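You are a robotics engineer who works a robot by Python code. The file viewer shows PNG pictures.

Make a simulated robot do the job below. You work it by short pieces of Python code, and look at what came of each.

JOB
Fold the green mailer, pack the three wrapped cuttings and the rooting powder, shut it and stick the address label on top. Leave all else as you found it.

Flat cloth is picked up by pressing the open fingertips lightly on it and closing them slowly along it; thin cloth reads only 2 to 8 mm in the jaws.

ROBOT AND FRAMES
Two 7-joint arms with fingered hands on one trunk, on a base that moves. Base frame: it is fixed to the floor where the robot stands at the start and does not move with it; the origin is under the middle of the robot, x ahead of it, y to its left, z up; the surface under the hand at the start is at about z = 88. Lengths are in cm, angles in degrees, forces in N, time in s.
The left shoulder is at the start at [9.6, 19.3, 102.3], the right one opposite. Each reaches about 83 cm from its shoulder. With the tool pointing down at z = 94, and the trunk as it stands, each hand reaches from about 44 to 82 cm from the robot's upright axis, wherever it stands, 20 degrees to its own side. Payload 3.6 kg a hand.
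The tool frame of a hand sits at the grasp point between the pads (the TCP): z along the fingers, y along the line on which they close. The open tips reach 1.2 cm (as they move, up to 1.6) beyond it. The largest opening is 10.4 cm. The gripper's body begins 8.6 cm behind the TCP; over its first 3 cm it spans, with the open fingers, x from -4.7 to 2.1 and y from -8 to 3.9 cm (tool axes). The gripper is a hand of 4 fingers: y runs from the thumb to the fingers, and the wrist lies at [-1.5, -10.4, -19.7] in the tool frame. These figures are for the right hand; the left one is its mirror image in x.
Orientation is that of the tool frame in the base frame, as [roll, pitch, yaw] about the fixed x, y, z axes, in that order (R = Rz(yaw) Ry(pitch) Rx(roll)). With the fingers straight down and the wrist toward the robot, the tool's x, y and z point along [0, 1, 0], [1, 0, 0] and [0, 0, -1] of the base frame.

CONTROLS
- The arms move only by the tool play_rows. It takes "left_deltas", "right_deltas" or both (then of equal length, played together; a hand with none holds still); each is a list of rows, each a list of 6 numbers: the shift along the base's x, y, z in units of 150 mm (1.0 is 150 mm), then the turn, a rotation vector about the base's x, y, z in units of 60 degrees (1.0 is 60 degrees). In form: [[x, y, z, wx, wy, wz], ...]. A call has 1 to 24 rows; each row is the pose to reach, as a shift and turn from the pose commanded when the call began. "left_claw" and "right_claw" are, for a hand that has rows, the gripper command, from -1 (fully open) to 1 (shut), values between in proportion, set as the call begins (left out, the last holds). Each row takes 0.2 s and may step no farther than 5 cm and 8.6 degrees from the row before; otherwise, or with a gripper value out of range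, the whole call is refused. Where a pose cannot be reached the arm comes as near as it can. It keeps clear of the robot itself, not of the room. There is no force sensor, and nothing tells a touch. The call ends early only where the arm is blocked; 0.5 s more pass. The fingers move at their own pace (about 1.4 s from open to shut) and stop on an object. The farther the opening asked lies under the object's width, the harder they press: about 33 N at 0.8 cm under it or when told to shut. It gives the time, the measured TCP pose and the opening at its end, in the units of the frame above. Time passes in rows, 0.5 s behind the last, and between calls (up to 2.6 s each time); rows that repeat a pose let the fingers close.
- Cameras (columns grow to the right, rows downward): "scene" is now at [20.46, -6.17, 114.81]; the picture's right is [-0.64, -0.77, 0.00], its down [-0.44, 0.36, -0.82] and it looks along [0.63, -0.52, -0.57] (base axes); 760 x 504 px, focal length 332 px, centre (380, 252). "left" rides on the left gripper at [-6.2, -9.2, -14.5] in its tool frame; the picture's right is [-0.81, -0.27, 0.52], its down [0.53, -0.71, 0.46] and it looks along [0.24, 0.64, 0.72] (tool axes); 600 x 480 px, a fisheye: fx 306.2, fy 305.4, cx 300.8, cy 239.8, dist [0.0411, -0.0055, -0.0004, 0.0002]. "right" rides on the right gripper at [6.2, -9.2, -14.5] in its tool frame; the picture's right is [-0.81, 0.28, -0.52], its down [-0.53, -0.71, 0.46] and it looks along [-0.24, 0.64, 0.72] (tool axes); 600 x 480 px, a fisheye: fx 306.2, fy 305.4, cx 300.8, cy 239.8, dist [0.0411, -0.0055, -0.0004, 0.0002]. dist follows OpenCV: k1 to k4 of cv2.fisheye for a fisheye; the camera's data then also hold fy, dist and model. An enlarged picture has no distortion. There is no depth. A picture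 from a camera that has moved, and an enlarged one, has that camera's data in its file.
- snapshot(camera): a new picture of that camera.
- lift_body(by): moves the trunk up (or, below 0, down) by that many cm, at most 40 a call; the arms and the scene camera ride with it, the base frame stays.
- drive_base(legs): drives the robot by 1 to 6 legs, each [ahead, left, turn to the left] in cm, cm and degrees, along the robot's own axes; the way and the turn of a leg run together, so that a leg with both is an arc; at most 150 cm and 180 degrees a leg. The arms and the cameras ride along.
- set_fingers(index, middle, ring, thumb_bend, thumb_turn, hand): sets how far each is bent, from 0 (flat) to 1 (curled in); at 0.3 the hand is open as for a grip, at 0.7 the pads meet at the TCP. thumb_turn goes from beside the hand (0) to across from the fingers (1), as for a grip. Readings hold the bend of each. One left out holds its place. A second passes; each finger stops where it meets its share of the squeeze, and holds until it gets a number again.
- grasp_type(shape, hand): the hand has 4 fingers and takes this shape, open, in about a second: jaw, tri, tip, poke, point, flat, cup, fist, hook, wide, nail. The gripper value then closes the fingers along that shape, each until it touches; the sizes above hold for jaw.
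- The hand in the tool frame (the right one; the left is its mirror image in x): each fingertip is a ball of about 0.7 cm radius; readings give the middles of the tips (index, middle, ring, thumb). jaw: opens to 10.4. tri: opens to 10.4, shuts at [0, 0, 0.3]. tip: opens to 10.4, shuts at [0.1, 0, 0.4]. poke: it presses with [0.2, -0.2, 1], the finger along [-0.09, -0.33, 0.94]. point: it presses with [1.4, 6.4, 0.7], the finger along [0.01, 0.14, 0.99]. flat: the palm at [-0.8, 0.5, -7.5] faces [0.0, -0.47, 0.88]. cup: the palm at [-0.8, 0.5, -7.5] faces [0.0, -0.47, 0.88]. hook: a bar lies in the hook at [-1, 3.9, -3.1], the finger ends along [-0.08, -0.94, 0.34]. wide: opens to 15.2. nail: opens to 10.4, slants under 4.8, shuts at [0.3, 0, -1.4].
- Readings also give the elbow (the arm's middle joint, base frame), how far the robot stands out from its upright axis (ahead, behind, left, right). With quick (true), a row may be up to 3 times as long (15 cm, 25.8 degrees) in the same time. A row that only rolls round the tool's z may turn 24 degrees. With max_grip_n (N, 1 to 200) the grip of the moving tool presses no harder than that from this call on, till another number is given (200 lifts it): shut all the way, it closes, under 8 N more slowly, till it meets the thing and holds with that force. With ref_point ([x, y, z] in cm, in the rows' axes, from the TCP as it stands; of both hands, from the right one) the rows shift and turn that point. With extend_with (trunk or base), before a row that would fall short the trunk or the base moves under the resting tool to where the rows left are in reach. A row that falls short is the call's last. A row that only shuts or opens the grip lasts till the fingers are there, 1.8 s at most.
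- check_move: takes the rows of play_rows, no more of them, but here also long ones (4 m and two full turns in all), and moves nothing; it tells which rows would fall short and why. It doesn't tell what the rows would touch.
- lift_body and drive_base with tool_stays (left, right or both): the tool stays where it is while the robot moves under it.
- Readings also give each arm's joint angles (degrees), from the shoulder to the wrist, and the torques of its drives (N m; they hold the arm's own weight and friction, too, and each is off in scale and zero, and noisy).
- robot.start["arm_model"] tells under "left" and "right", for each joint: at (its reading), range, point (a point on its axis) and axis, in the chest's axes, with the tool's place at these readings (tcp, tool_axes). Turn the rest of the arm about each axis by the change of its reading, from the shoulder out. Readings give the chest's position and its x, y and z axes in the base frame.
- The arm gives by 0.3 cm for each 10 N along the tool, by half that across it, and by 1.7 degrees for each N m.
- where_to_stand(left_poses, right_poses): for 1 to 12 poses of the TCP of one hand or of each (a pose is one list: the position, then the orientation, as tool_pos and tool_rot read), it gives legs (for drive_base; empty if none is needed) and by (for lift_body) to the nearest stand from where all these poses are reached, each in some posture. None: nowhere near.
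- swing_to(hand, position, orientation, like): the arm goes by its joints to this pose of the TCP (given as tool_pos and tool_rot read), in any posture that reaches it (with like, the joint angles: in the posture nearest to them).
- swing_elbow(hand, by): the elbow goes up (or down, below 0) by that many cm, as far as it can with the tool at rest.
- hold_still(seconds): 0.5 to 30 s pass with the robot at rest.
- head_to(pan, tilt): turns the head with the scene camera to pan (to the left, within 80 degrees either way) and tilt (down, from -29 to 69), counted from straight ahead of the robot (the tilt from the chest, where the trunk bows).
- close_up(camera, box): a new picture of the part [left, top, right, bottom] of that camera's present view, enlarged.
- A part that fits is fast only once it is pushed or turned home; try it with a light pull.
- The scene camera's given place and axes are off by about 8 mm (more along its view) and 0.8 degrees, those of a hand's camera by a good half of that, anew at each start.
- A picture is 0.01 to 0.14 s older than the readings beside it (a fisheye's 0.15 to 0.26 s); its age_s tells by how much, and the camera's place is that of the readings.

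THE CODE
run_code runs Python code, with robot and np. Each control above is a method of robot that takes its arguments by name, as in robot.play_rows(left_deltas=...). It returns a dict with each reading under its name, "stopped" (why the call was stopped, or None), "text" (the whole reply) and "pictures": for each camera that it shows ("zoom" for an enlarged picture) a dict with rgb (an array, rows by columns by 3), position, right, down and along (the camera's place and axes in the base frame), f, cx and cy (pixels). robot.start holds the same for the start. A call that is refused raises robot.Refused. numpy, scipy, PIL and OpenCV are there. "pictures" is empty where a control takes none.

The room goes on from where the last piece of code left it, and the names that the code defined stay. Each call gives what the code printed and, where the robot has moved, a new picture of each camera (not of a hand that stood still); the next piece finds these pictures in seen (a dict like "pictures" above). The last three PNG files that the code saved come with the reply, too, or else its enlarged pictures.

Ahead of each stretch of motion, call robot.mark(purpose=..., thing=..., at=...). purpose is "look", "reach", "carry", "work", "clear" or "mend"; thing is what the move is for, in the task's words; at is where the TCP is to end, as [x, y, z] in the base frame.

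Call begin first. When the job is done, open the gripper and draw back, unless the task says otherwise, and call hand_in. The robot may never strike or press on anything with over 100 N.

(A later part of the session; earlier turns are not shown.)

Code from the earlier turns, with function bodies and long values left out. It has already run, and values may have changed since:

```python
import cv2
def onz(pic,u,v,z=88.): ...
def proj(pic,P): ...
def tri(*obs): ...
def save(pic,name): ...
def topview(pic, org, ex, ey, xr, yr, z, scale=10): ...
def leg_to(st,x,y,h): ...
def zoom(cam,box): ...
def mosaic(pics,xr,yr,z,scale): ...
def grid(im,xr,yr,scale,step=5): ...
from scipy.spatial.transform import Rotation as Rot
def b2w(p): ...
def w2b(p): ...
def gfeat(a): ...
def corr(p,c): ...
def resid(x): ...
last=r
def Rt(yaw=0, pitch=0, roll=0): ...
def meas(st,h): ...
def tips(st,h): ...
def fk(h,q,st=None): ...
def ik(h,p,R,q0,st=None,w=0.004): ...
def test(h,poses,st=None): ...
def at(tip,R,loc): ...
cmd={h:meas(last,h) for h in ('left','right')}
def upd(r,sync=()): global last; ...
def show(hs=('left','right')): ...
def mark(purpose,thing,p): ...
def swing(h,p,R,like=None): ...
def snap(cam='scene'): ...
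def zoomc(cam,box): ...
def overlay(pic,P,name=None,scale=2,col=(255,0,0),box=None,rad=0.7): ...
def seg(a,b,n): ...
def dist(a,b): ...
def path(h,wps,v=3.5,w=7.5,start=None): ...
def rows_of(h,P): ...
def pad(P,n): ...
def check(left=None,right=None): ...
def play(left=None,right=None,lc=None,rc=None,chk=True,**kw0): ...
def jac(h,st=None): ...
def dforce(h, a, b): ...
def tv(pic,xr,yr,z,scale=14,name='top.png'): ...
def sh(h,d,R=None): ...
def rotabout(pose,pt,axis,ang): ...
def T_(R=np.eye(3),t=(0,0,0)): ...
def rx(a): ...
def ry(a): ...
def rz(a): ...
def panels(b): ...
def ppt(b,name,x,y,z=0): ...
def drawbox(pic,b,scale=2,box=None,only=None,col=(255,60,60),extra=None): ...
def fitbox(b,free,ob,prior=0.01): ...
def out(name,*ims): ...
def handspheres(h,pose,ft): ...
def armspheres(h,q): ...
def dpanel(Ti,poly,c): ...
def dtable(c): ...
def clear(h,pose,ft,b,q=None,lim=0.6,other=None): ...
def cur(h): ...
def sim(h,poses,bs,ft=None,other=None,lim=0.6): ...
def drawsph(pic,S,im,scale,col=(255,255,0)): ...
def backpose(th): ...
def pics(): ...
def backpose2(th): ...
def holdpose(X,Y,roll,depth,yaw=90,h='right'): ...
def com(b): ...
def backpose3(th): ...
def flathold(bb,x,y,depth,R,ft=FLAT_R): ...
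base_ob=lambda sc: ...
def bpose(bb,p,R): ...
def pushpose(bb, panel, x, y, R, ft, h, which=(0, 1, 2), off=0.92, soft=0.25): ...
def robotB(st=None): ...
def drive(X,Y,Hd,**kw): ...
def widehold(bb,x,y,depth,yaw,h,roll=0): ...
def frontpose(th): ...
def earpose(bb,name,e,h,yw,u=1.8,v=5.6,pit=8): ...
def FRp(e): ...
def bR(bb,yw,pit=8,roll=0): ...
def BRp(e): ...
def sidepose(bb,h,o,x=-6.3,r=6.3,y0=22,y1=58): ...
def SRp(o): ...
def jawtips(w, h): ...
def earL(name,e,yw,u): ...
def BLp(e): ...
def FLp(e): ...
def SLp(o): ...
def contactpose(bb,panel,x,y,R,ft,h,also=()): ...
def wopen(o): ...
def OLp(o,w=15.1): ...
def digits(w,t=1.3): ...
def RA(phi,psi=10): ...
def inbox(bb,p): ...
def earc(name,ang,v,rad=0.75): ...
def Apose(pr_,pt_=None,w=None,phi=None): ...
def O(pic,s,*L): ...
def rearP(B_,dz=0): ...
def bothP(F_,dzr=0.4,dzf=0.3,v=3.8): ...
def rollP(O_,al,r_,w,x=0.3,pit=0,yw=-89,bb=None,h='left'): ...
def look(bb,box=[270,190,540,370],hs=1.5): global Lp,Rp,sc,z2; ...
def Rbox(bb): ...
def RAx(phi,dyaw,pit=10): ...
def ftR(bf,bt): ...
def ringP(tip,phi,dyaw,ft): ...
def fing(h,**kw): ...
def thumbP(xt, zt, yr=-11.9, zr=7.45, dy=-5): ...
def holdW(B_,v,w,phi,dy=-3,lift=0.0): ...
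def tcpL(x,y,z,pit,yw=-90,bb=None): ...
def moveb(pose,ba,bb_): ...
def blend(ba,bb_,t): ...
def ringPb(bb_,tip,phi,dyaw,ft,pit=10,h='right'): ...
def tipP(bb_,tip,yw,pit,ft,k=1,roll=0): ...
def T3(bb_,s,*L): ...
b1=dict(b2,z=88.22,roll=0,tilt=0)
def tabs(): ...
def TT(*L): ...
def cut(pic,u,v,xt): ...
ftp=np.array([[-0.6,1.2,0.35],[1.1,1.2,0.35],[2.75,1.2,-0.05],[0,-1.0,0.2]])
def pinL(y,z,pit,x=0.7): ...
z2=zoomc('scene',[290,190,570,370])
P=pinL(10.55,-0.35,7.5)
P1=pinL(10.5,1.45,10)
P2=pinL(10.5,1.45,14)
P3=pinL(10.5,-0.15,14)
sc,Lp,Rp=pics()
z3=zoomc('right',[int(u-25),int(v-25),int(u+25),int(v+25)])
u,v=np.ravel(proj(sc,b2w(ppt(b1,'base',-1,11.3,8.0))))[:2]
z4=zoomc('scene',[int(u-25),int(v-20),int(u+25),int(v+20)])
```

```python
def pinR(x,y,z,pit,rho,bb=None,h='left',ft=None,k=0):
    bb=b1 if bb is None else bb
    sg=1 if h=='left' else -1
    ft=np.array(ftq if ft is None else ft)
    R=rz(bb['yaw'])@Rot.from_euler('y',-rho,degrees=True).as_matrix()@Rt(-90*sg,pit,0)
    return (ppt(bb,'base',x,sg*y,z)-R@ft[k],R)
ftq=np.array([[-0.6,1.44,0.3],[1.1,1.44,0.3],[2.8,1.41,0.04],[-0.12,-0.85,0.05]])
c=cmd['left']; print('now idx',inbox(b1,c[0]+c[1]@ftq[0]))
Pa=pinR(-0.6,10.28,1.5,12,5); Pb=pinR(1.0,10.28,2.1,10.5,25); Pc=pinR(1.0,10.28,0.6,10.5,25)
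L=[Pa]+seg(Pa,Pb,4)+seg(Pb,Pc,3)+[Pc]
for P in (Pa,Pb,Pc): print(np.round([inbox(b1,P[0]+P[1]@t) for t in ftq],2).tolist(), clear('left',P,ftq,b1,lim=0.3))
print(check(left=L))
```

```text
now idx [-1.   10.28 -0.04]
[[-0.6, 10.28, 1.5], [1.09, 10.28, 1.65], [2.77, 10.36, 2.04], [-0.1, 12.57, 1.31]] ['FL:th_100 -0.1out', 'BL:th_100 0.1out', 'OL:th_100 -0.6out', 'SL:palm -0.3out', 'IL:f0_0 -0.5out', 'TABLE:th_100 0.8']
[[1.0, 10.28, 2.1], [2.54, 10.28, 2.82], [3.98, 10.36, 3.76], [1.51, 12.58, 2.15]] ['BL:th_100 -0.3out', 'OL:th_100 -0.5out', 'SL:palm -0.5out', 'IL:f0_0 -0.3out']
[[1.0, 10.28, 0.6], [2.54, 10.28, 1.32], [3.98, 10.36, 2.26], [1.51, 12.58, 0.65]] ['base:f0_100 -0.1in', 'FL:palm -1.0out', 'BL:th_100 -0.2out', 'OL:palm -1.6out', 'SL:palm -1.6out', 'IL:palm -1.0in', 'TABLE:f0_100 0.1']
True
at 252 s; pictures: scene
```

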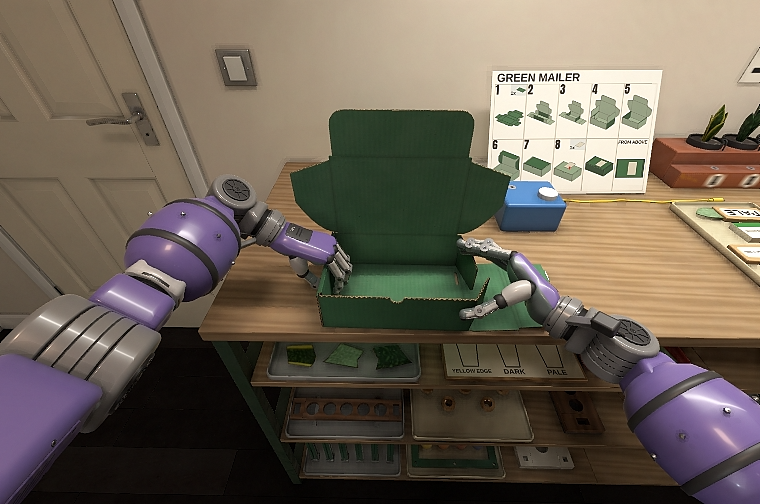

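```python
mark('work','left inner wall of the mailer: press its tabs into the slots',Pc[0])
play(left=L)
show(('left',)); print(last['left_fingertips']); print(np.round([inbox(b1,p) for p in tips(last,'left')],2))
tabs()
```

```text
left tcp [52.85 28.71 89.81] dev [-0.05 -0.07  0.71] rot dev [-0.33  0.52 -0.1 ] w 1.61 bend [0.63, 0.64, 0.66, 0.65, 1.0]
   tips [[52.2, 27.1, 89.6], [53.8, 27.2, 90.2], [55.2, 27.3, 91.1], [53.1, 30.0, 89.4]]
   q [69.5, 25.5, -34.5, 69.2, 85.2, -69.8, -90.5] tau [10.84, 2.76, 0.73, 1.81, -1.03, -0.37, -0.35] elbow [ 19.94  49.96 103.4 ]
[[-0.63, 1.64, 0.3], [1.12, 1.44, 0.37], [2.79, 1.27, 0.05], [-0.01, -1.32, 0.19]]
[[ 0.91 10.    1.34]
 [ 2.54 10.19  1.97]
 [ 3.94 10.42  2.92]
 [ 1.65 12.93  1.19]]
at 254 s; pictures: scene, left, c.png
```

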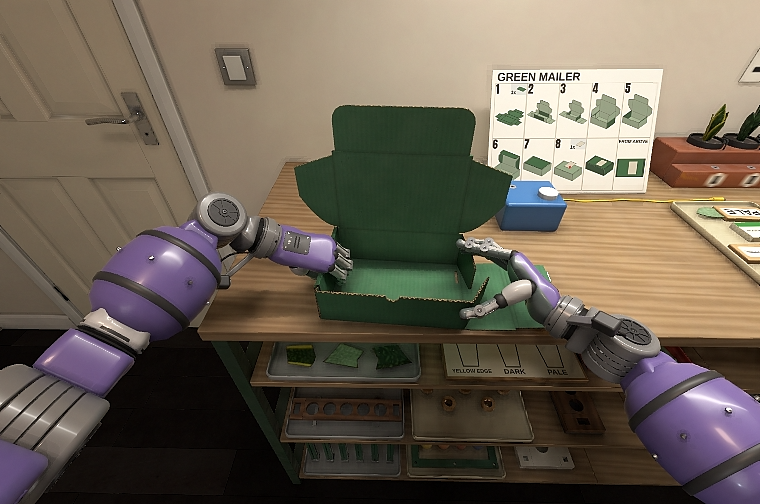

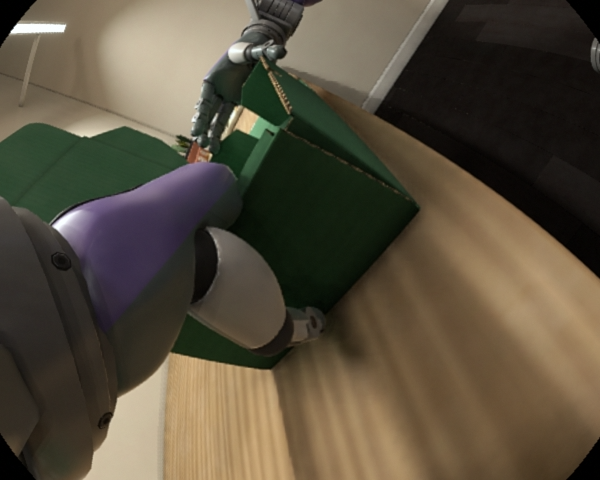

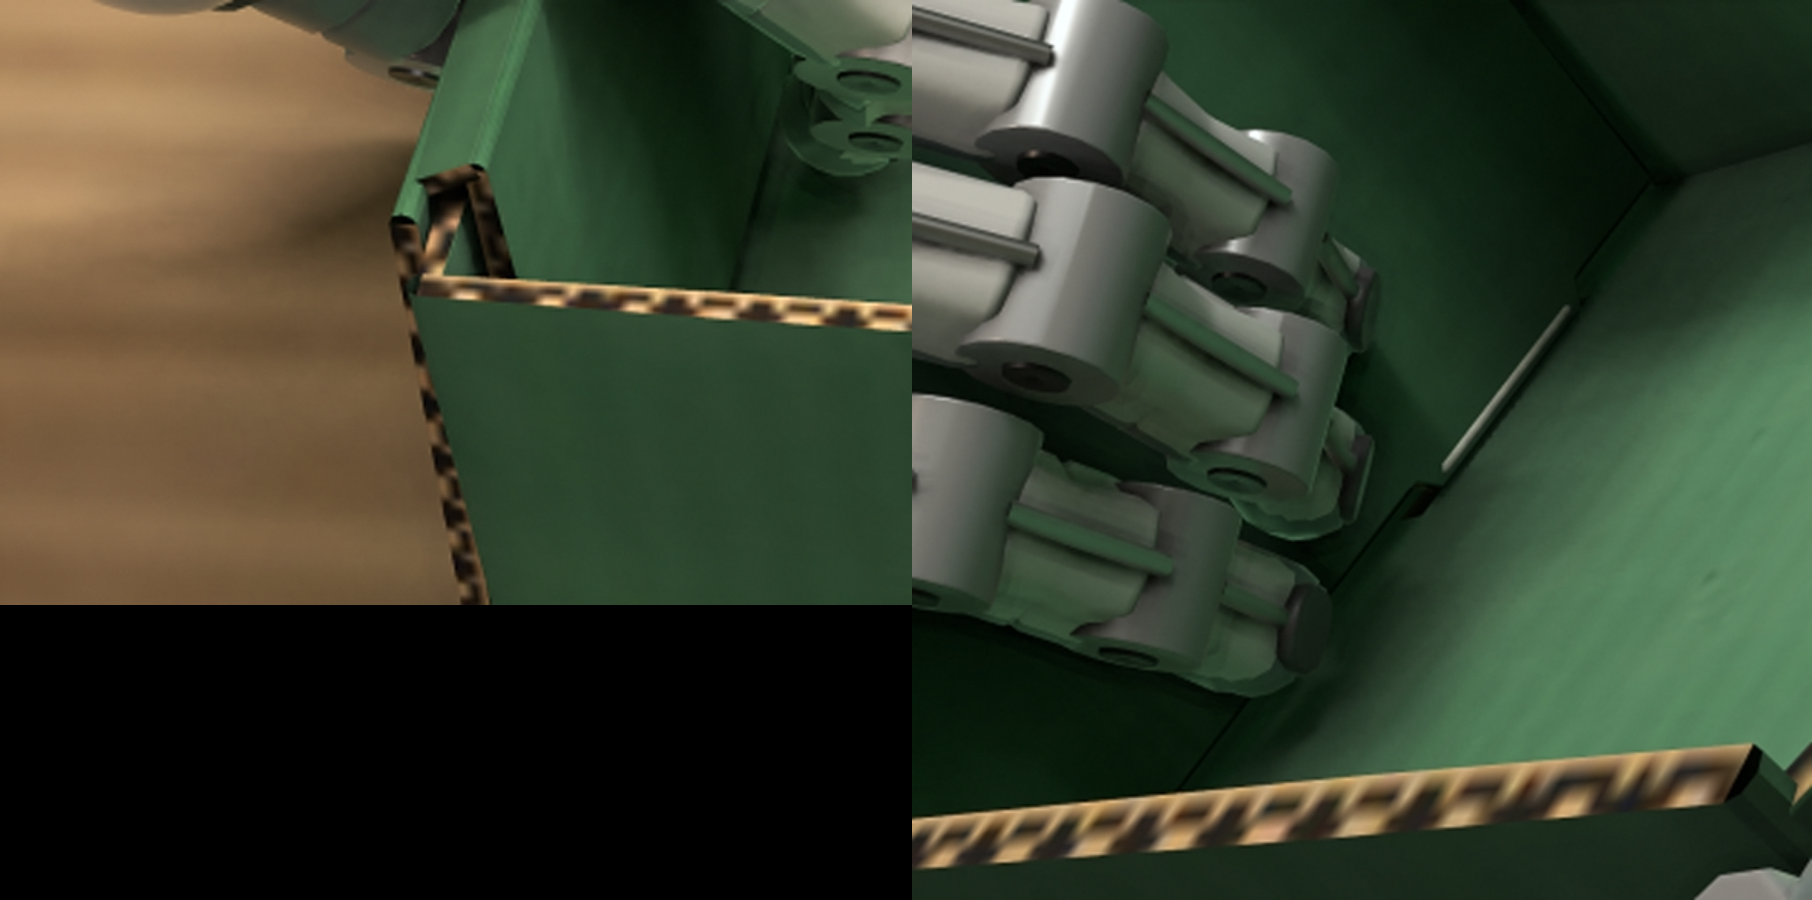

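```python
Pd=pinR(1.0,10.3,-0.15,10.5,25)
mark('work','left inner wall of the mailer: press its tabs into the slots',Pd[0])
play(left=seg(cmd['left'],Pd,2)+[Pd])
show(); print(last['left_fingertips']); print(np.round([inbox(b1,p) for p in tips(last,'left')],2))
def tabs(bb=None):
    bb=b1 if bb is None else bb
    sc,Lp,Rp=pics()
    u,v=np.ravel(proj(Rp,b2w(ppt(bb,'base',4.7,11.3,0.8))))[:2]
    zb=zoomc('right',[int(u-28),int(v-28),int(u+28),int(v+28)])
    u,v=np.ravel(proj(sc,b2w(ppt(bb,'base',-7.2,11.6,7.8))))[:2]
    za=zoomc('scene',[int(u-17),int(v-17),int(u+18),int(v+18)])
    out('c.png',cv2.resize(za['rgb'],None,fx=1.2,fy=1.2),cv2.resize(zb['rgb'],None,fx=1.5,fy=1.5))
tabs()
```

```text
left tcp [52.97 28.77 89.59] dev [ 0.06 -0.03  1.24] rot dev [-0.49  0.93  0.12] w 1.46 bend [0.63, 0.64, 0.63, 0.65, 1.0]
   tips [[52.3, 27.1, 89.3], [53.9, 27.1, 89.9], [55.3, 27.0, 91.0], [53.4, 30.3, 89.0]]
   q [69.5, 25.4, -34.4, 68.7, 85.4, -69.8, -90.7] tau [5.83, 2.97, -1.94, -0.43, -2.31, -0.65, -0.62] elbow [ 19.94  49.96 103.4 ]
right tcp [47.03  6.26 96.39] dev [-0.2  -0.01  0.12] rot dev [-0.07 -0.14  0.07] w 11.22 bend [0.29, 0.27, 0.26, 0.16, 0.97]
   tips [[52.6, 6.0, 98.6], [53.5, 5.4, 97.2], [53.9, 4.8, 95.7], [40.8, 6.7, 94.5]]
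   q [35.8, 40.1, -22.5, 91.4, 138.7, -27.1, -26.8] tau [9.63, 6.46, 5.52, 4.43, 0.28, -0.02, -0.01] elbow [  6.98 -19.47  98.19]
[[-0.63, 1.62, 0.37], [1.08, 1.54, 0.4], [2.78, 1.65, 0.02], [0.04, -1.63, 0.36]]
[[ 1.05 10.08  1.07]
 [ 2.63 10.16  1.72]
 [ 4.02 10.13  2.78]
 [ 1.89 13.27  0.78]]
at 255 s; pictures: scene, c.png
```

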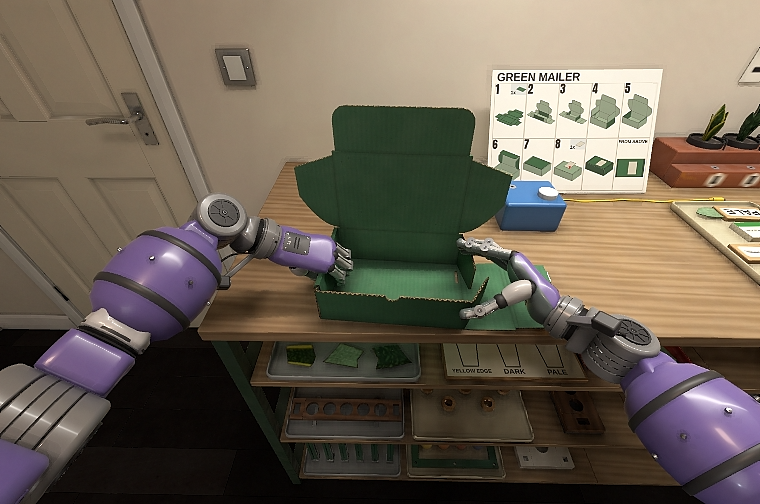

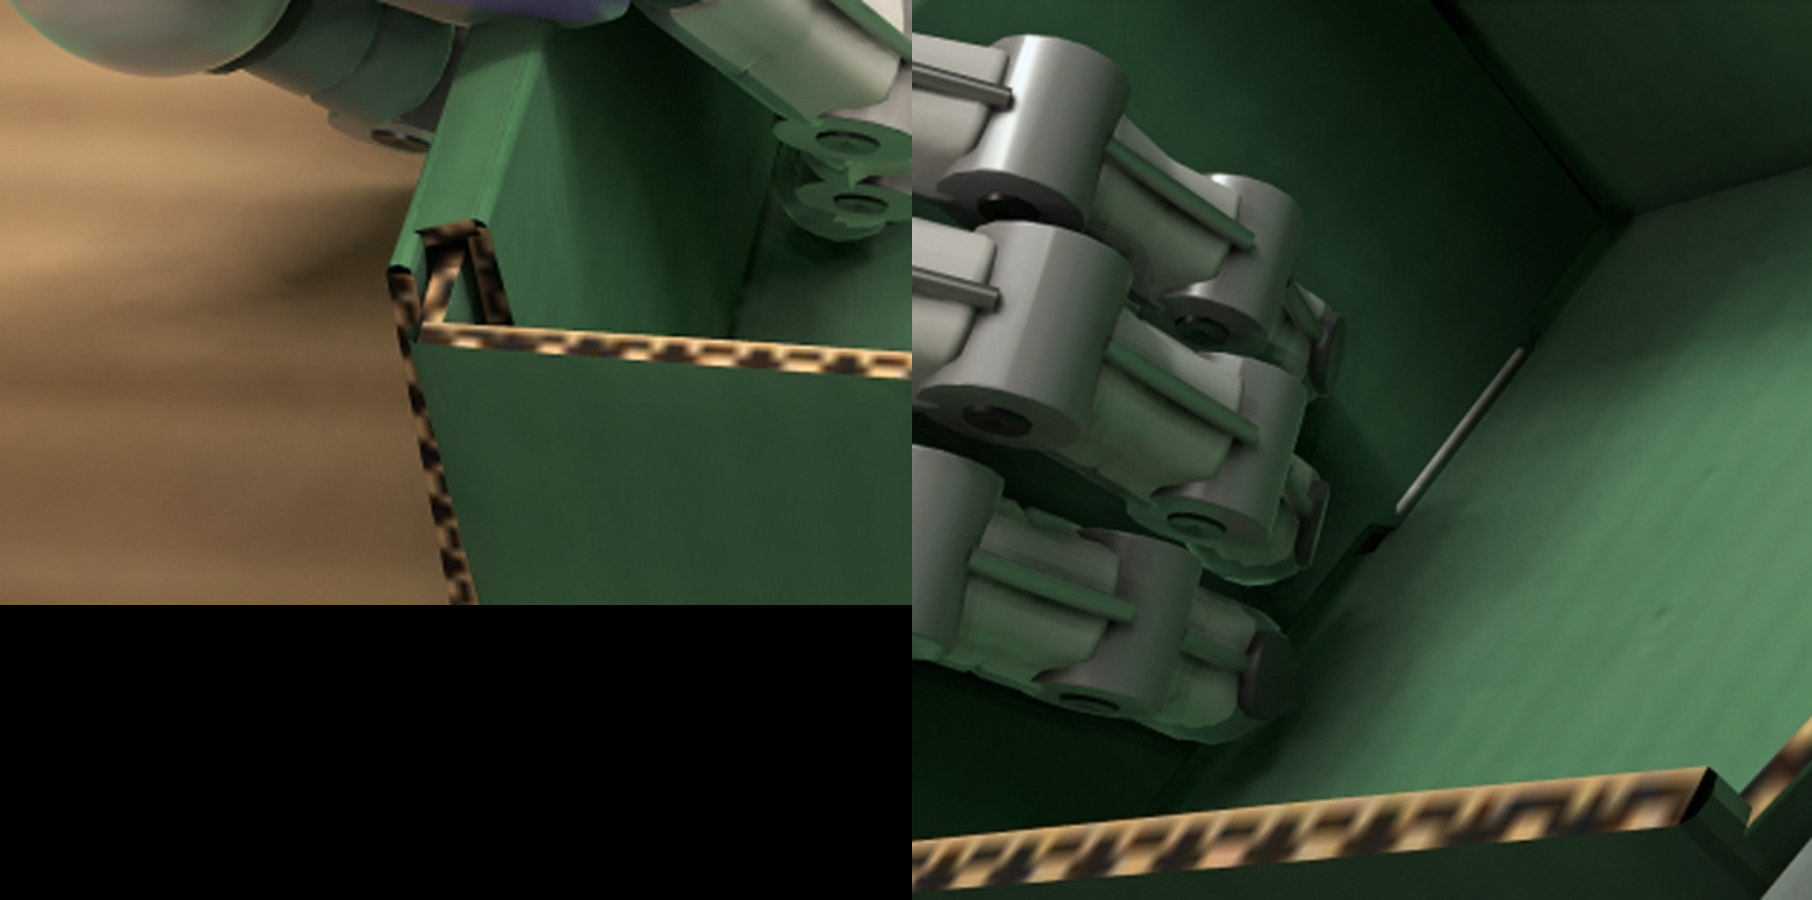

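```python
sc,Lp,Rp=pics()
def enh(im,g=0.5): return (255*(im/255.)**g).astype(np.uint8)
u,v=np.ravel(proj(Rp,b2w(ppt(b1,'base',5.3,11.0,0.1))))[:2]
zb=zoomc('right',[int(u-14),int(v-14),int(u+14),int(v+14)])
u,v=np.ravel(proj(sc,b2w(ppt(b1,'base',-6.2,11.4,7.8))))[:2]
za=zoomc('scene',[int(u-14),int(v-9),int(u+14),int(v+9)])
out('a.png',cv2.resize(enh(zb['rgb']),None,fx=1.6,fy=1.6),cv2.resize(enh(za['rgb'],0.7),None,fx=1.3,fy=1.3))
u,v=np.ravel(proj(sc,b2w(ppt(b1,'base',2,11.0,0.2))))[:2]
zc=zoomc('scene',[int(u-22),int(v-22),int(u+22),int(v+22)])
u,v=np.ravel(proj(Lp,b2w(ppt(b1,'base',-6.2,11.4,7.8))))[:2]
zd=zoomc('left',[int(u-45),int(v-45),int(u+45),int(v+45)])
out('b.png',cv2.resize(enh(zc['rgb']),None,fx=1.3,fy=1.3),cv2.resize(enh(zd['rgb'],0.7),None,fx=1.6,fy=1.6))
print(zb['f'],za['f'])
```

```text
2238.2 5310.2
at 255 s; pictures: a.png, b.png
```

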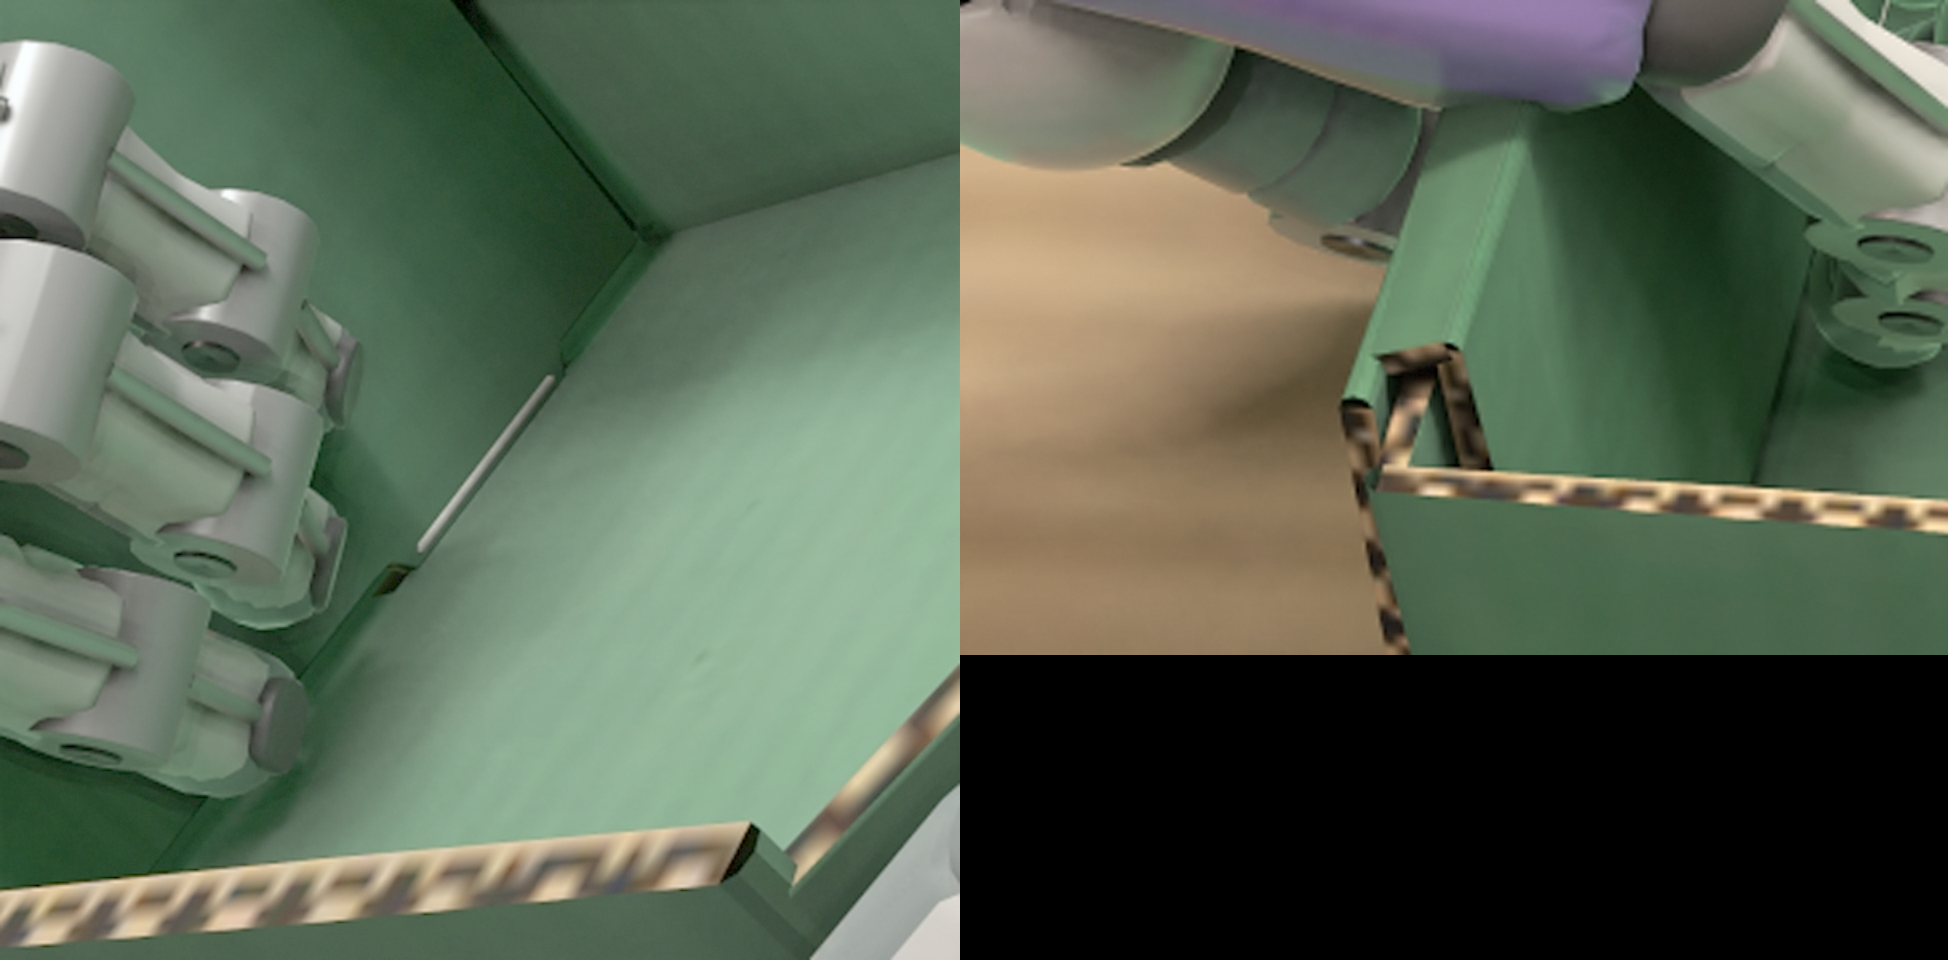

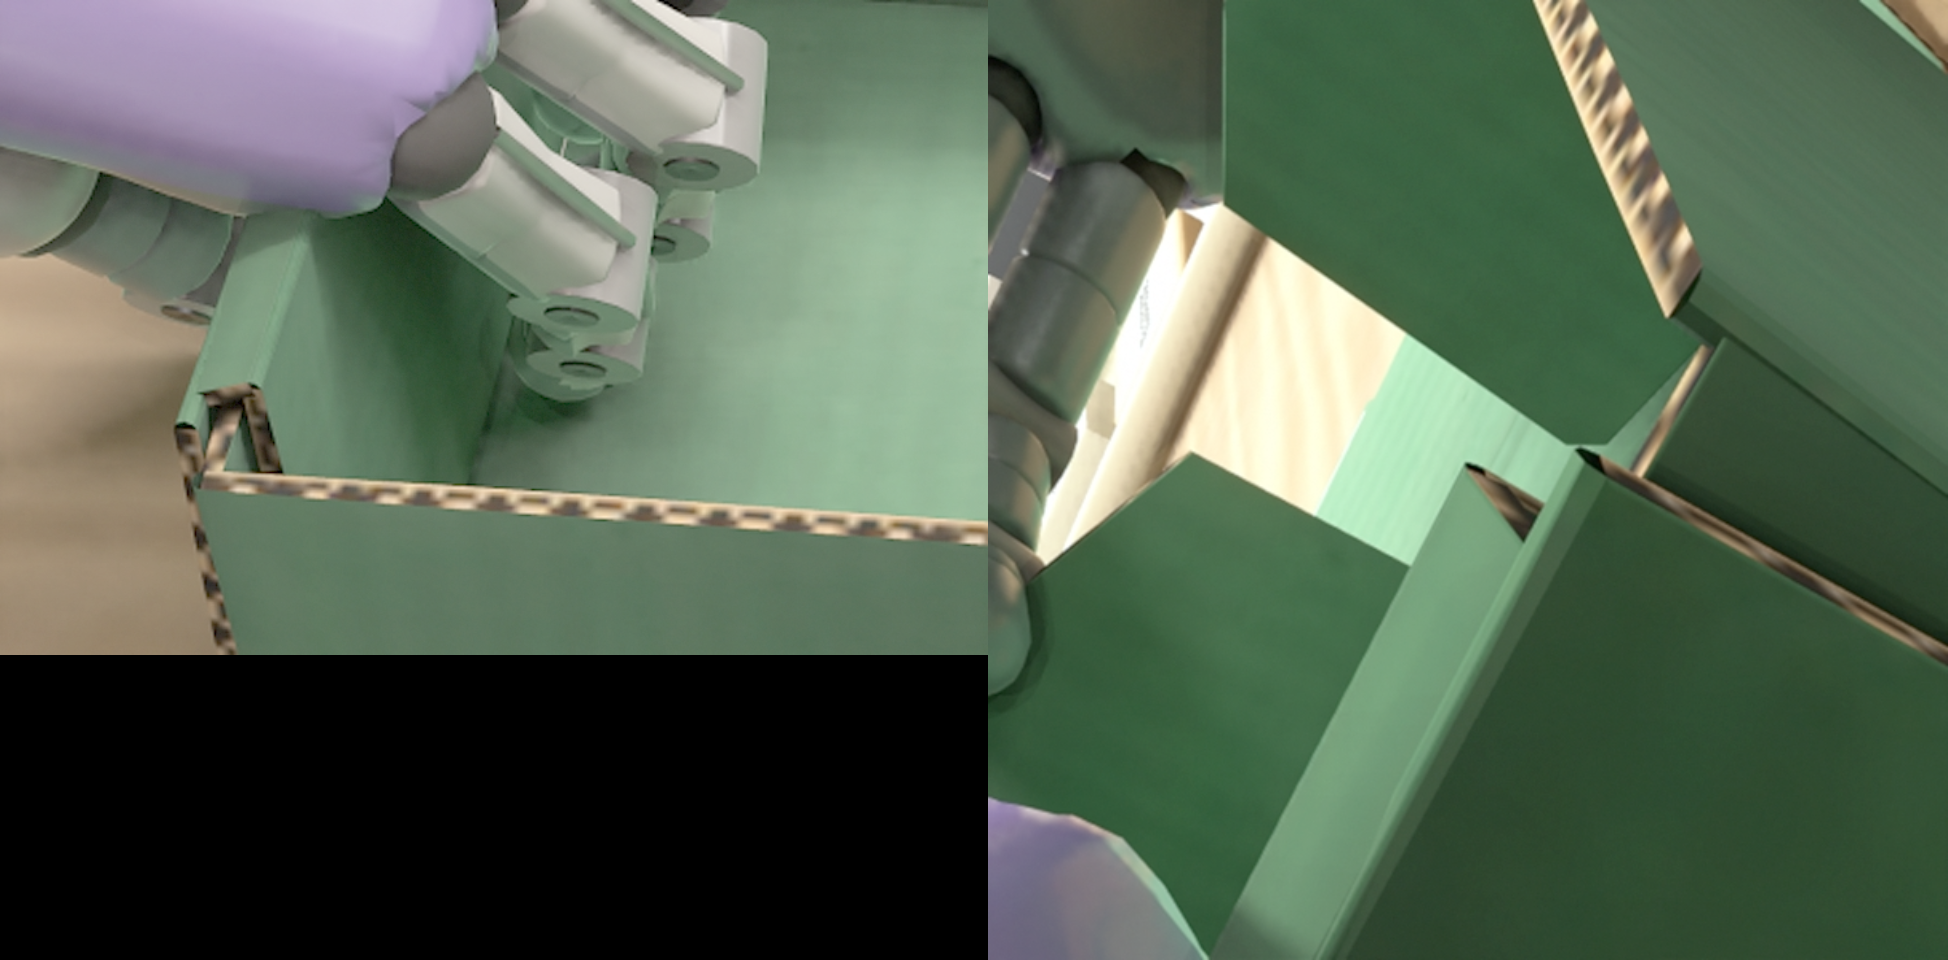

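```python
look(b1)
```

```text
at 255 s; pictures: a.png, b.png
```

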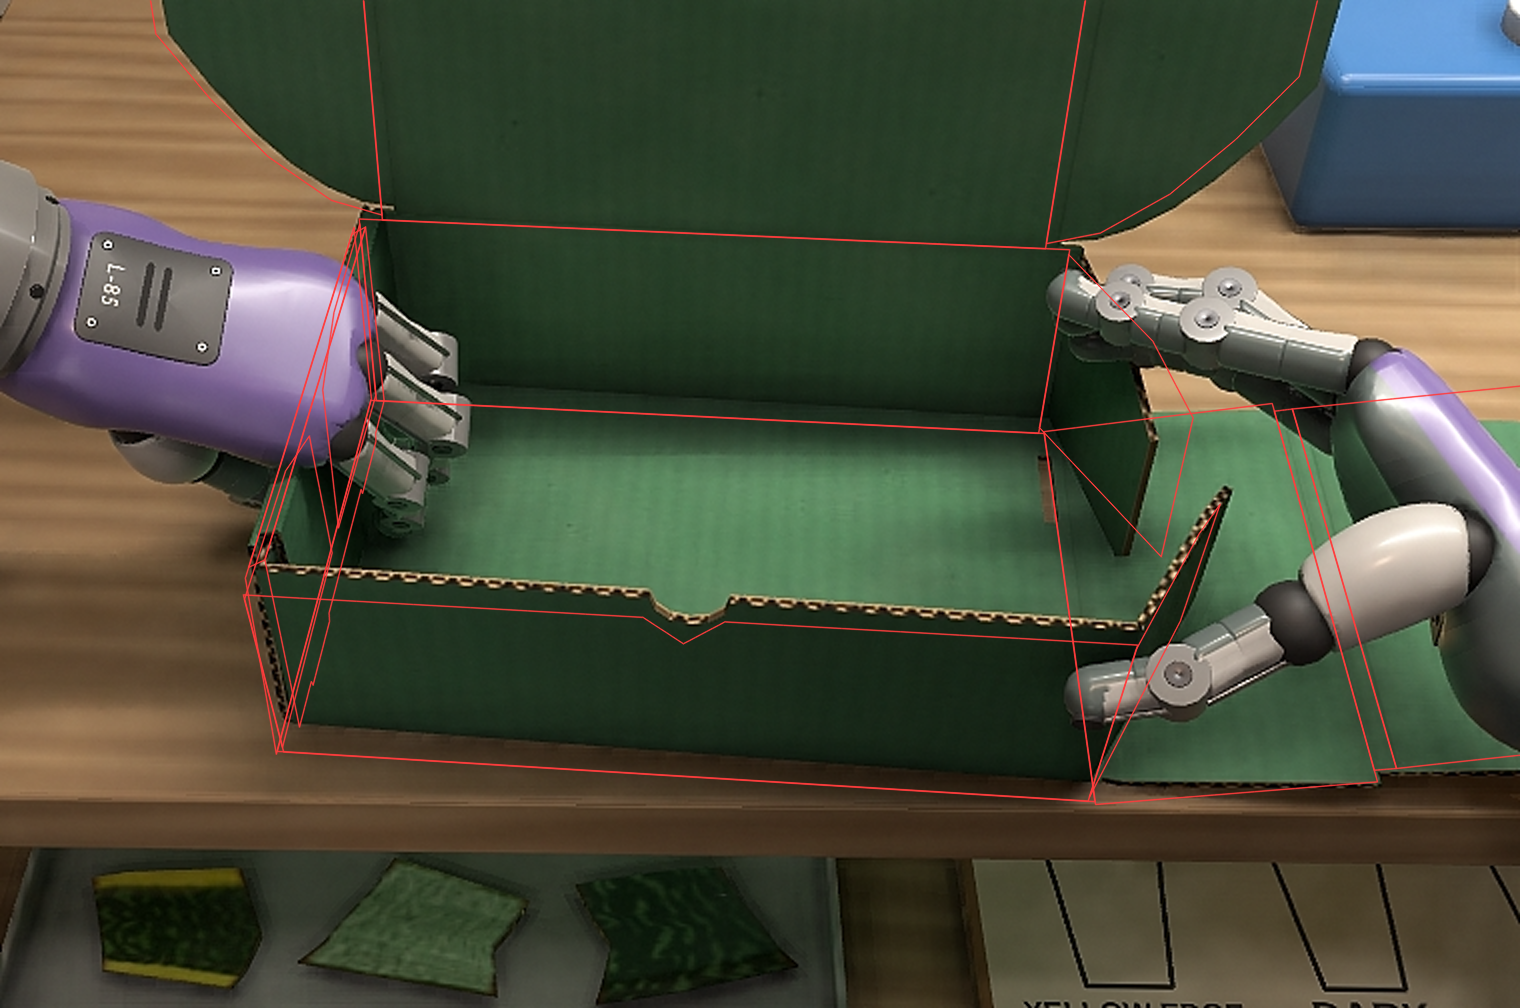

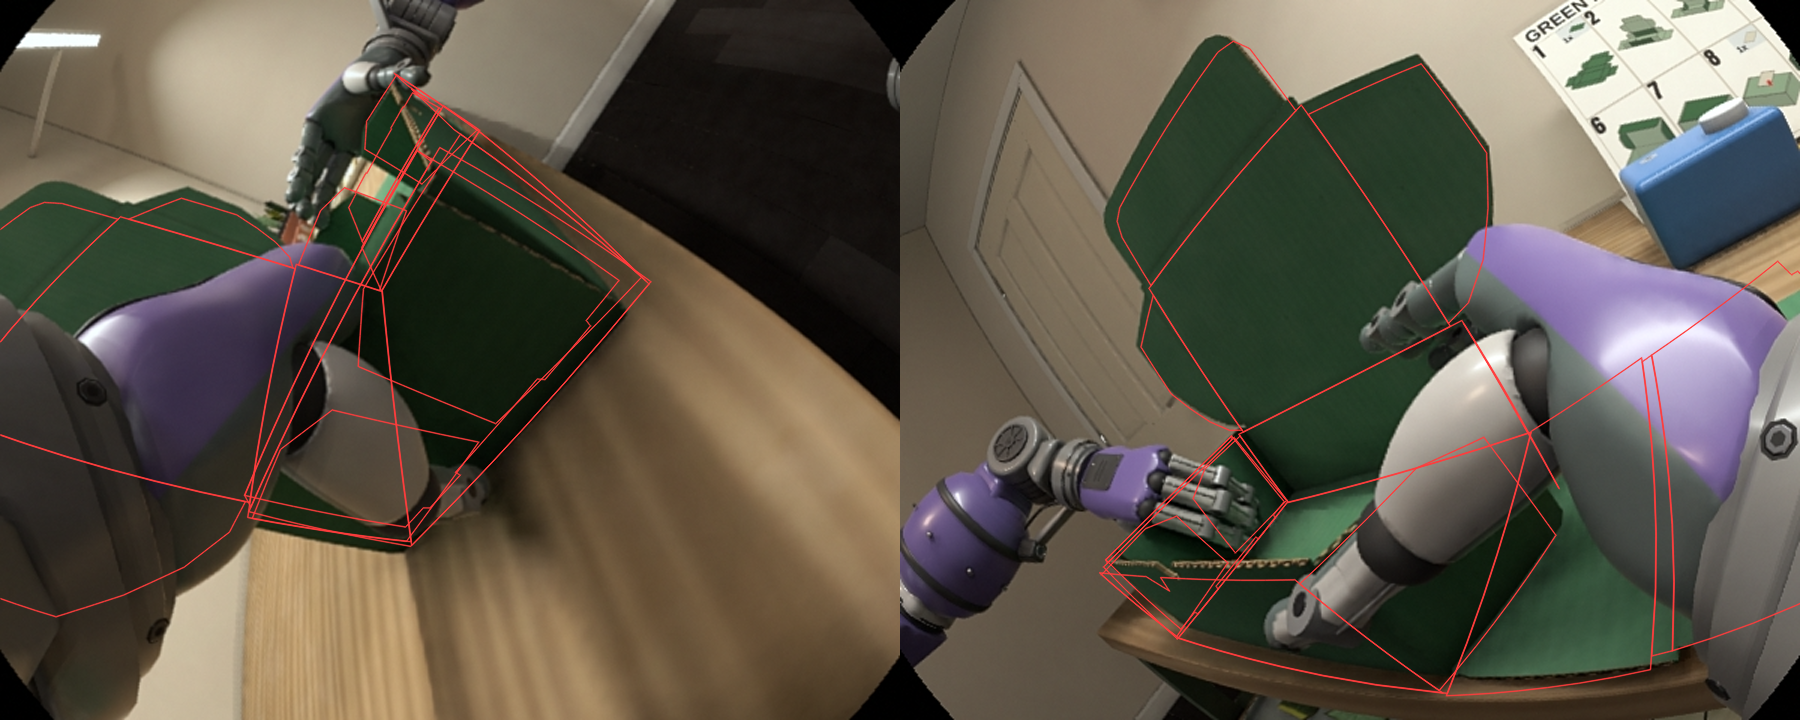

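```python
ob=O(z2,2,('base',-7.9,12.2,292,716),('base',-7.9,-12.2,1102,777),('base',7.9,-12.0,1050,419),('F',-7.8,12,262,568),('F',-7.8,-12,1141,625),('B',7.8,12,368,210),('B',7.8,-12,1080,246),('FR',-6.05,-7.4,1228,490),('BR',6.05,-7.4,1155,438),('BR',0.3,-7.4,1128,553),('OL',-8,7.85,254,548))
ob+=O(Lp,1.5,('OL',-8,0,627,310),('OL',-8,7.85,420,188),('OL',8,0,405,551))
b2=fitbox(b1,['x','y','yaw','F','B','FR','BR','OL'],ob)
b2['SL']=78; b2['IL']=102; b2['OR']=7
for h in ('left','right'): print(h,np.round([inbox(b2,p) for p in tips(last,h)],2).tolist())
out('a.png',drawbox(z2,b2,2))
```

```text
{'x': 51.62, 'y': 16.88, 'yaw': -4.2, 'F': 84.29, 'B': 90.31, 'FR': 60.51, 'BR': 73.97, 'OL': 89.0} res [1.1 1.3 1.1 1.3 0.7 0.3 0.4 0.4 0.7 1.4 1.1 3.2 2.8 4.5]
left [[-0.06, 10.29, 1.07], [1.52, 10.39, 1.72], [2.91, 10.38, 2.78], [0.75, 13.5, 0.78]]
right [[1.81, -10.75, 10.42], [2.67, -11.26, 9.03], [3.18, -11.88, 7.51], [-10.07, -10.94, 6.33]]
at 255 s; pictures: a.png
```

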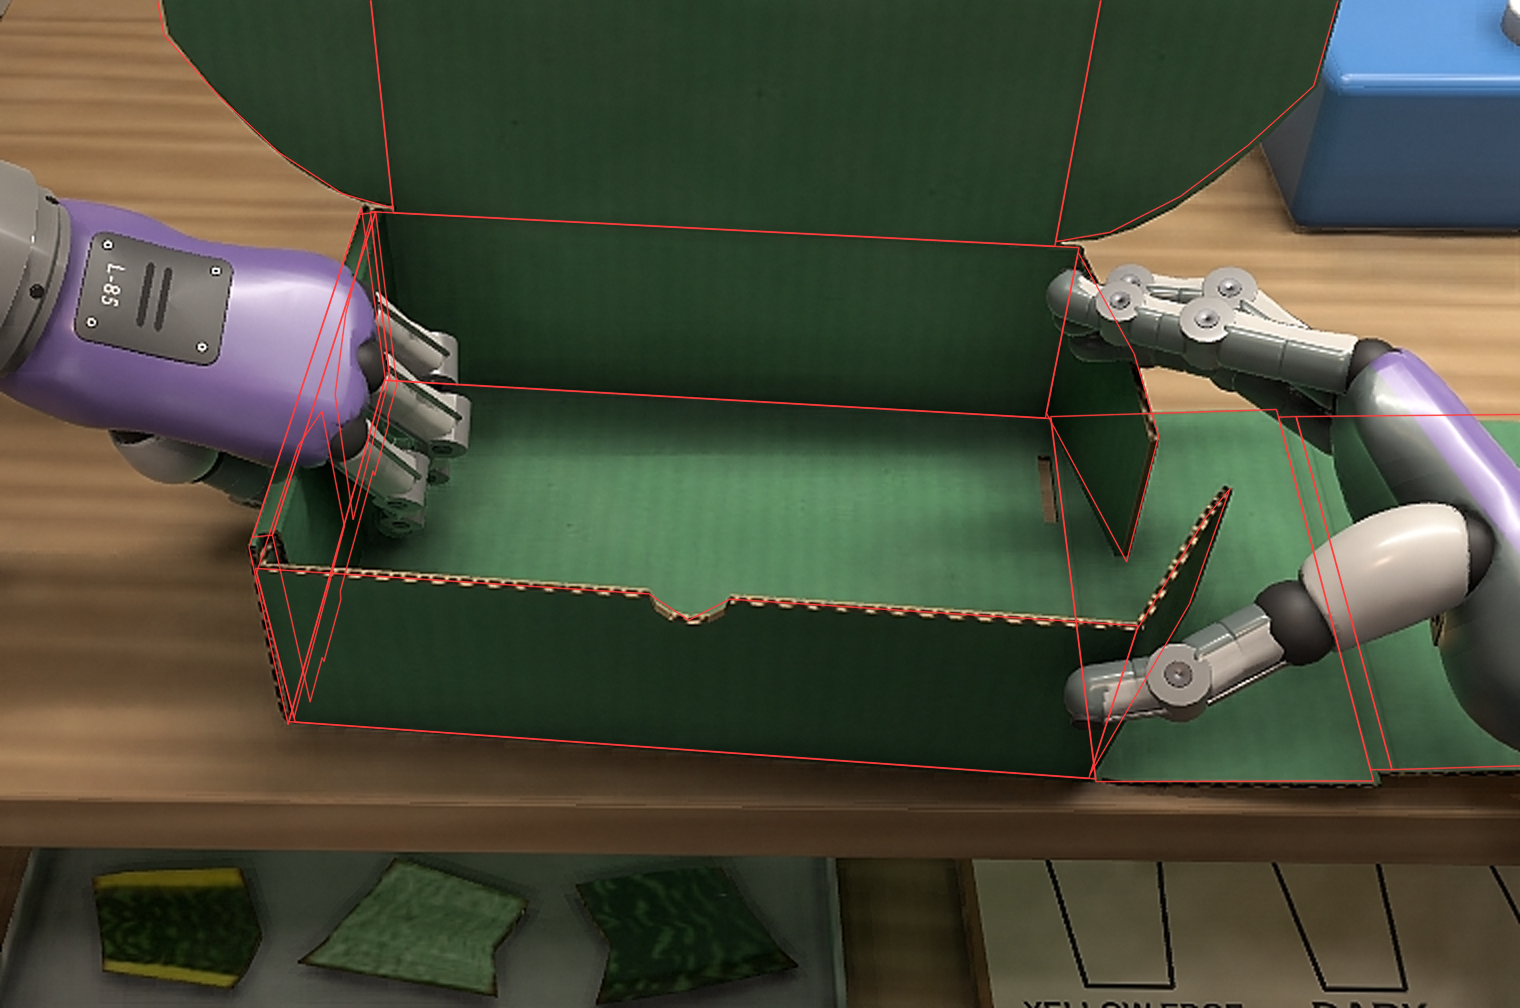

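```python
b1=b2
ft=np.array(jawtips(10.7,'right')); c=cmd['right']
tp=np.array([inbox(b1,c[0]+c[1]@t) for t in ft]); print(np.round(tp,2))
dx=-8.72-tp[3,0]; print(dx)
PR=(c[0]+rz(b1['yaw'])@np.array([dx,0,0]),c[1])
print(np.round([inbox(b1,PR[0]+PR[1]@t) for t in ft],2))
c=cmd['left']; print(np.round([inbox(b1,c[0]+c[1]@t) for t in np.array(jawtips(0.8,'left'))],2),np.round([inbox(b1,c[0]+c[1]@t) for t in ftp],2))
```

```text
[[  2.06 -10.74  10.33]
 [  2.54 -11.04   8.7 ]
 [  2.96 -11.72   7.23]
 [ -9.41 -10.57   6.33]]
0.6913911746756849
[[  2.75 -10.74  10.33]
 [  3.23 -11.04   8.7 ]
 [  3.66 -11.72   7.23]
 [ -8.72 -10.57   6.33]]
[[-0.05 10.81 -0.27]
 [ 1.52 10.83  0.43]
 [ 2.82 10.92  1.48]
 [ 0.55 13.04 -0.34]] [[-0.07 10.74 -0.23]
 [ 1.47 10.76  0.48]
 [ 2.8  10.85  1.54]
 [ 0.55 12.94 -0.21]]
at 255 s; pictures: none, as the robot has not moved
```

```python
c=cmd['right']; PR=(c[0]+rz(b1['yaw'])@np.array([0.5,0,0.1]),c[1])
mark('work','left inner wall of the mailer: press it out against the ears and down',cmd['left'][0])
play(left=[cmd['left']]*4,right=seg(cmd['right'],PR,2)+[PR,PR],lc=1-2*0.5/15.2,rc=1-2*10.3/15.2,max_grip_n=200)
show()
for h in ('left','right'): print(h,np.round([inbox(b1,p) for p in tips(last,h)],2).tolist())
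def tabs(bb=None):
    bb=b1 if bb is None else bb
    sc,Lp,Rp=pics()
    u,v=np.ravel(proj(Rp,b2w(ppt(bb,'base',4.3,11.3,0.1))))[:2]
    zb=zoomc('right',[int(u-14),int(v-14),int(u+14),int(v+14)])
    u,v=np.ravel(proj(sc,b2w(ppt(bb,'base',-7.2,11.6,7.8))))[:2]
    za=zoomc('scene',[int(u-14),int(v-9),int(u+14),int(v+9)])
    out('c.png',cv2.resize(enh(zb['rgb']),None,fx=1.6,fy=1.6),cv2.resize(enh(za['rgb'],0.7),None,fx=1.3,fy=1.3))
tabs()
```

```text
left tcp [53.02 28.97 89.62] dev [0.11 0.17 1.27] rot dev [-0.04  0.9   0.33] w 0.75 bend [0.7, 0.69, 0.68, 0.67, 1.0]
   tips [[52.5, 28.1, 89.3], [54.0, 27.9, 89.9], [55.3, 27.8, 90.9], [53.3, 29.9, 89.1]]
   q [69.6, 25.5, -34.6, 68.8, 84.9, -69.8, -90.2] tau [5.0, 2.02, -1.88, 1.12, -1.39, -0.75, -0.58] elbow [ 19.94  49.96 103.4 ]
right tcp [47.51  6.08 96.48] dev [-0.23 -0.15  0.11] rot dev [-0.05  0.1   0.15] w 8.75 bend [0.43, 0.37, 0.41, 0.34, 0.98]
   tips [[51.3, 6.3, 98.1], [52.7, 5.8, 96.8], [52.7, 5.1, 95.2], [43.0, 7.0, 95.0]]
   q [36.8, 39.9, -22.8, 90.3, 138.5, -27.6, -26.3] tau [11.31, 6.28, 5.62, 4.86, 0.42, 0.2, -0.02] elbow [  7.28 -19.92  98.52]
left [[0.04, 11.21, 1.08], [1.55, 11.17, 1.67], [2.89, 11.21, 2.63], [0.67, 13.14, 0.87]]
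right [[0.45, -10.59, 9.85], [1.84, -10.98, 8.59], [1.88, -11.65, 7.02], [-7.91, -10.51, 6.81]]
at 256 s; pictures: scene, right, left, c.png
```

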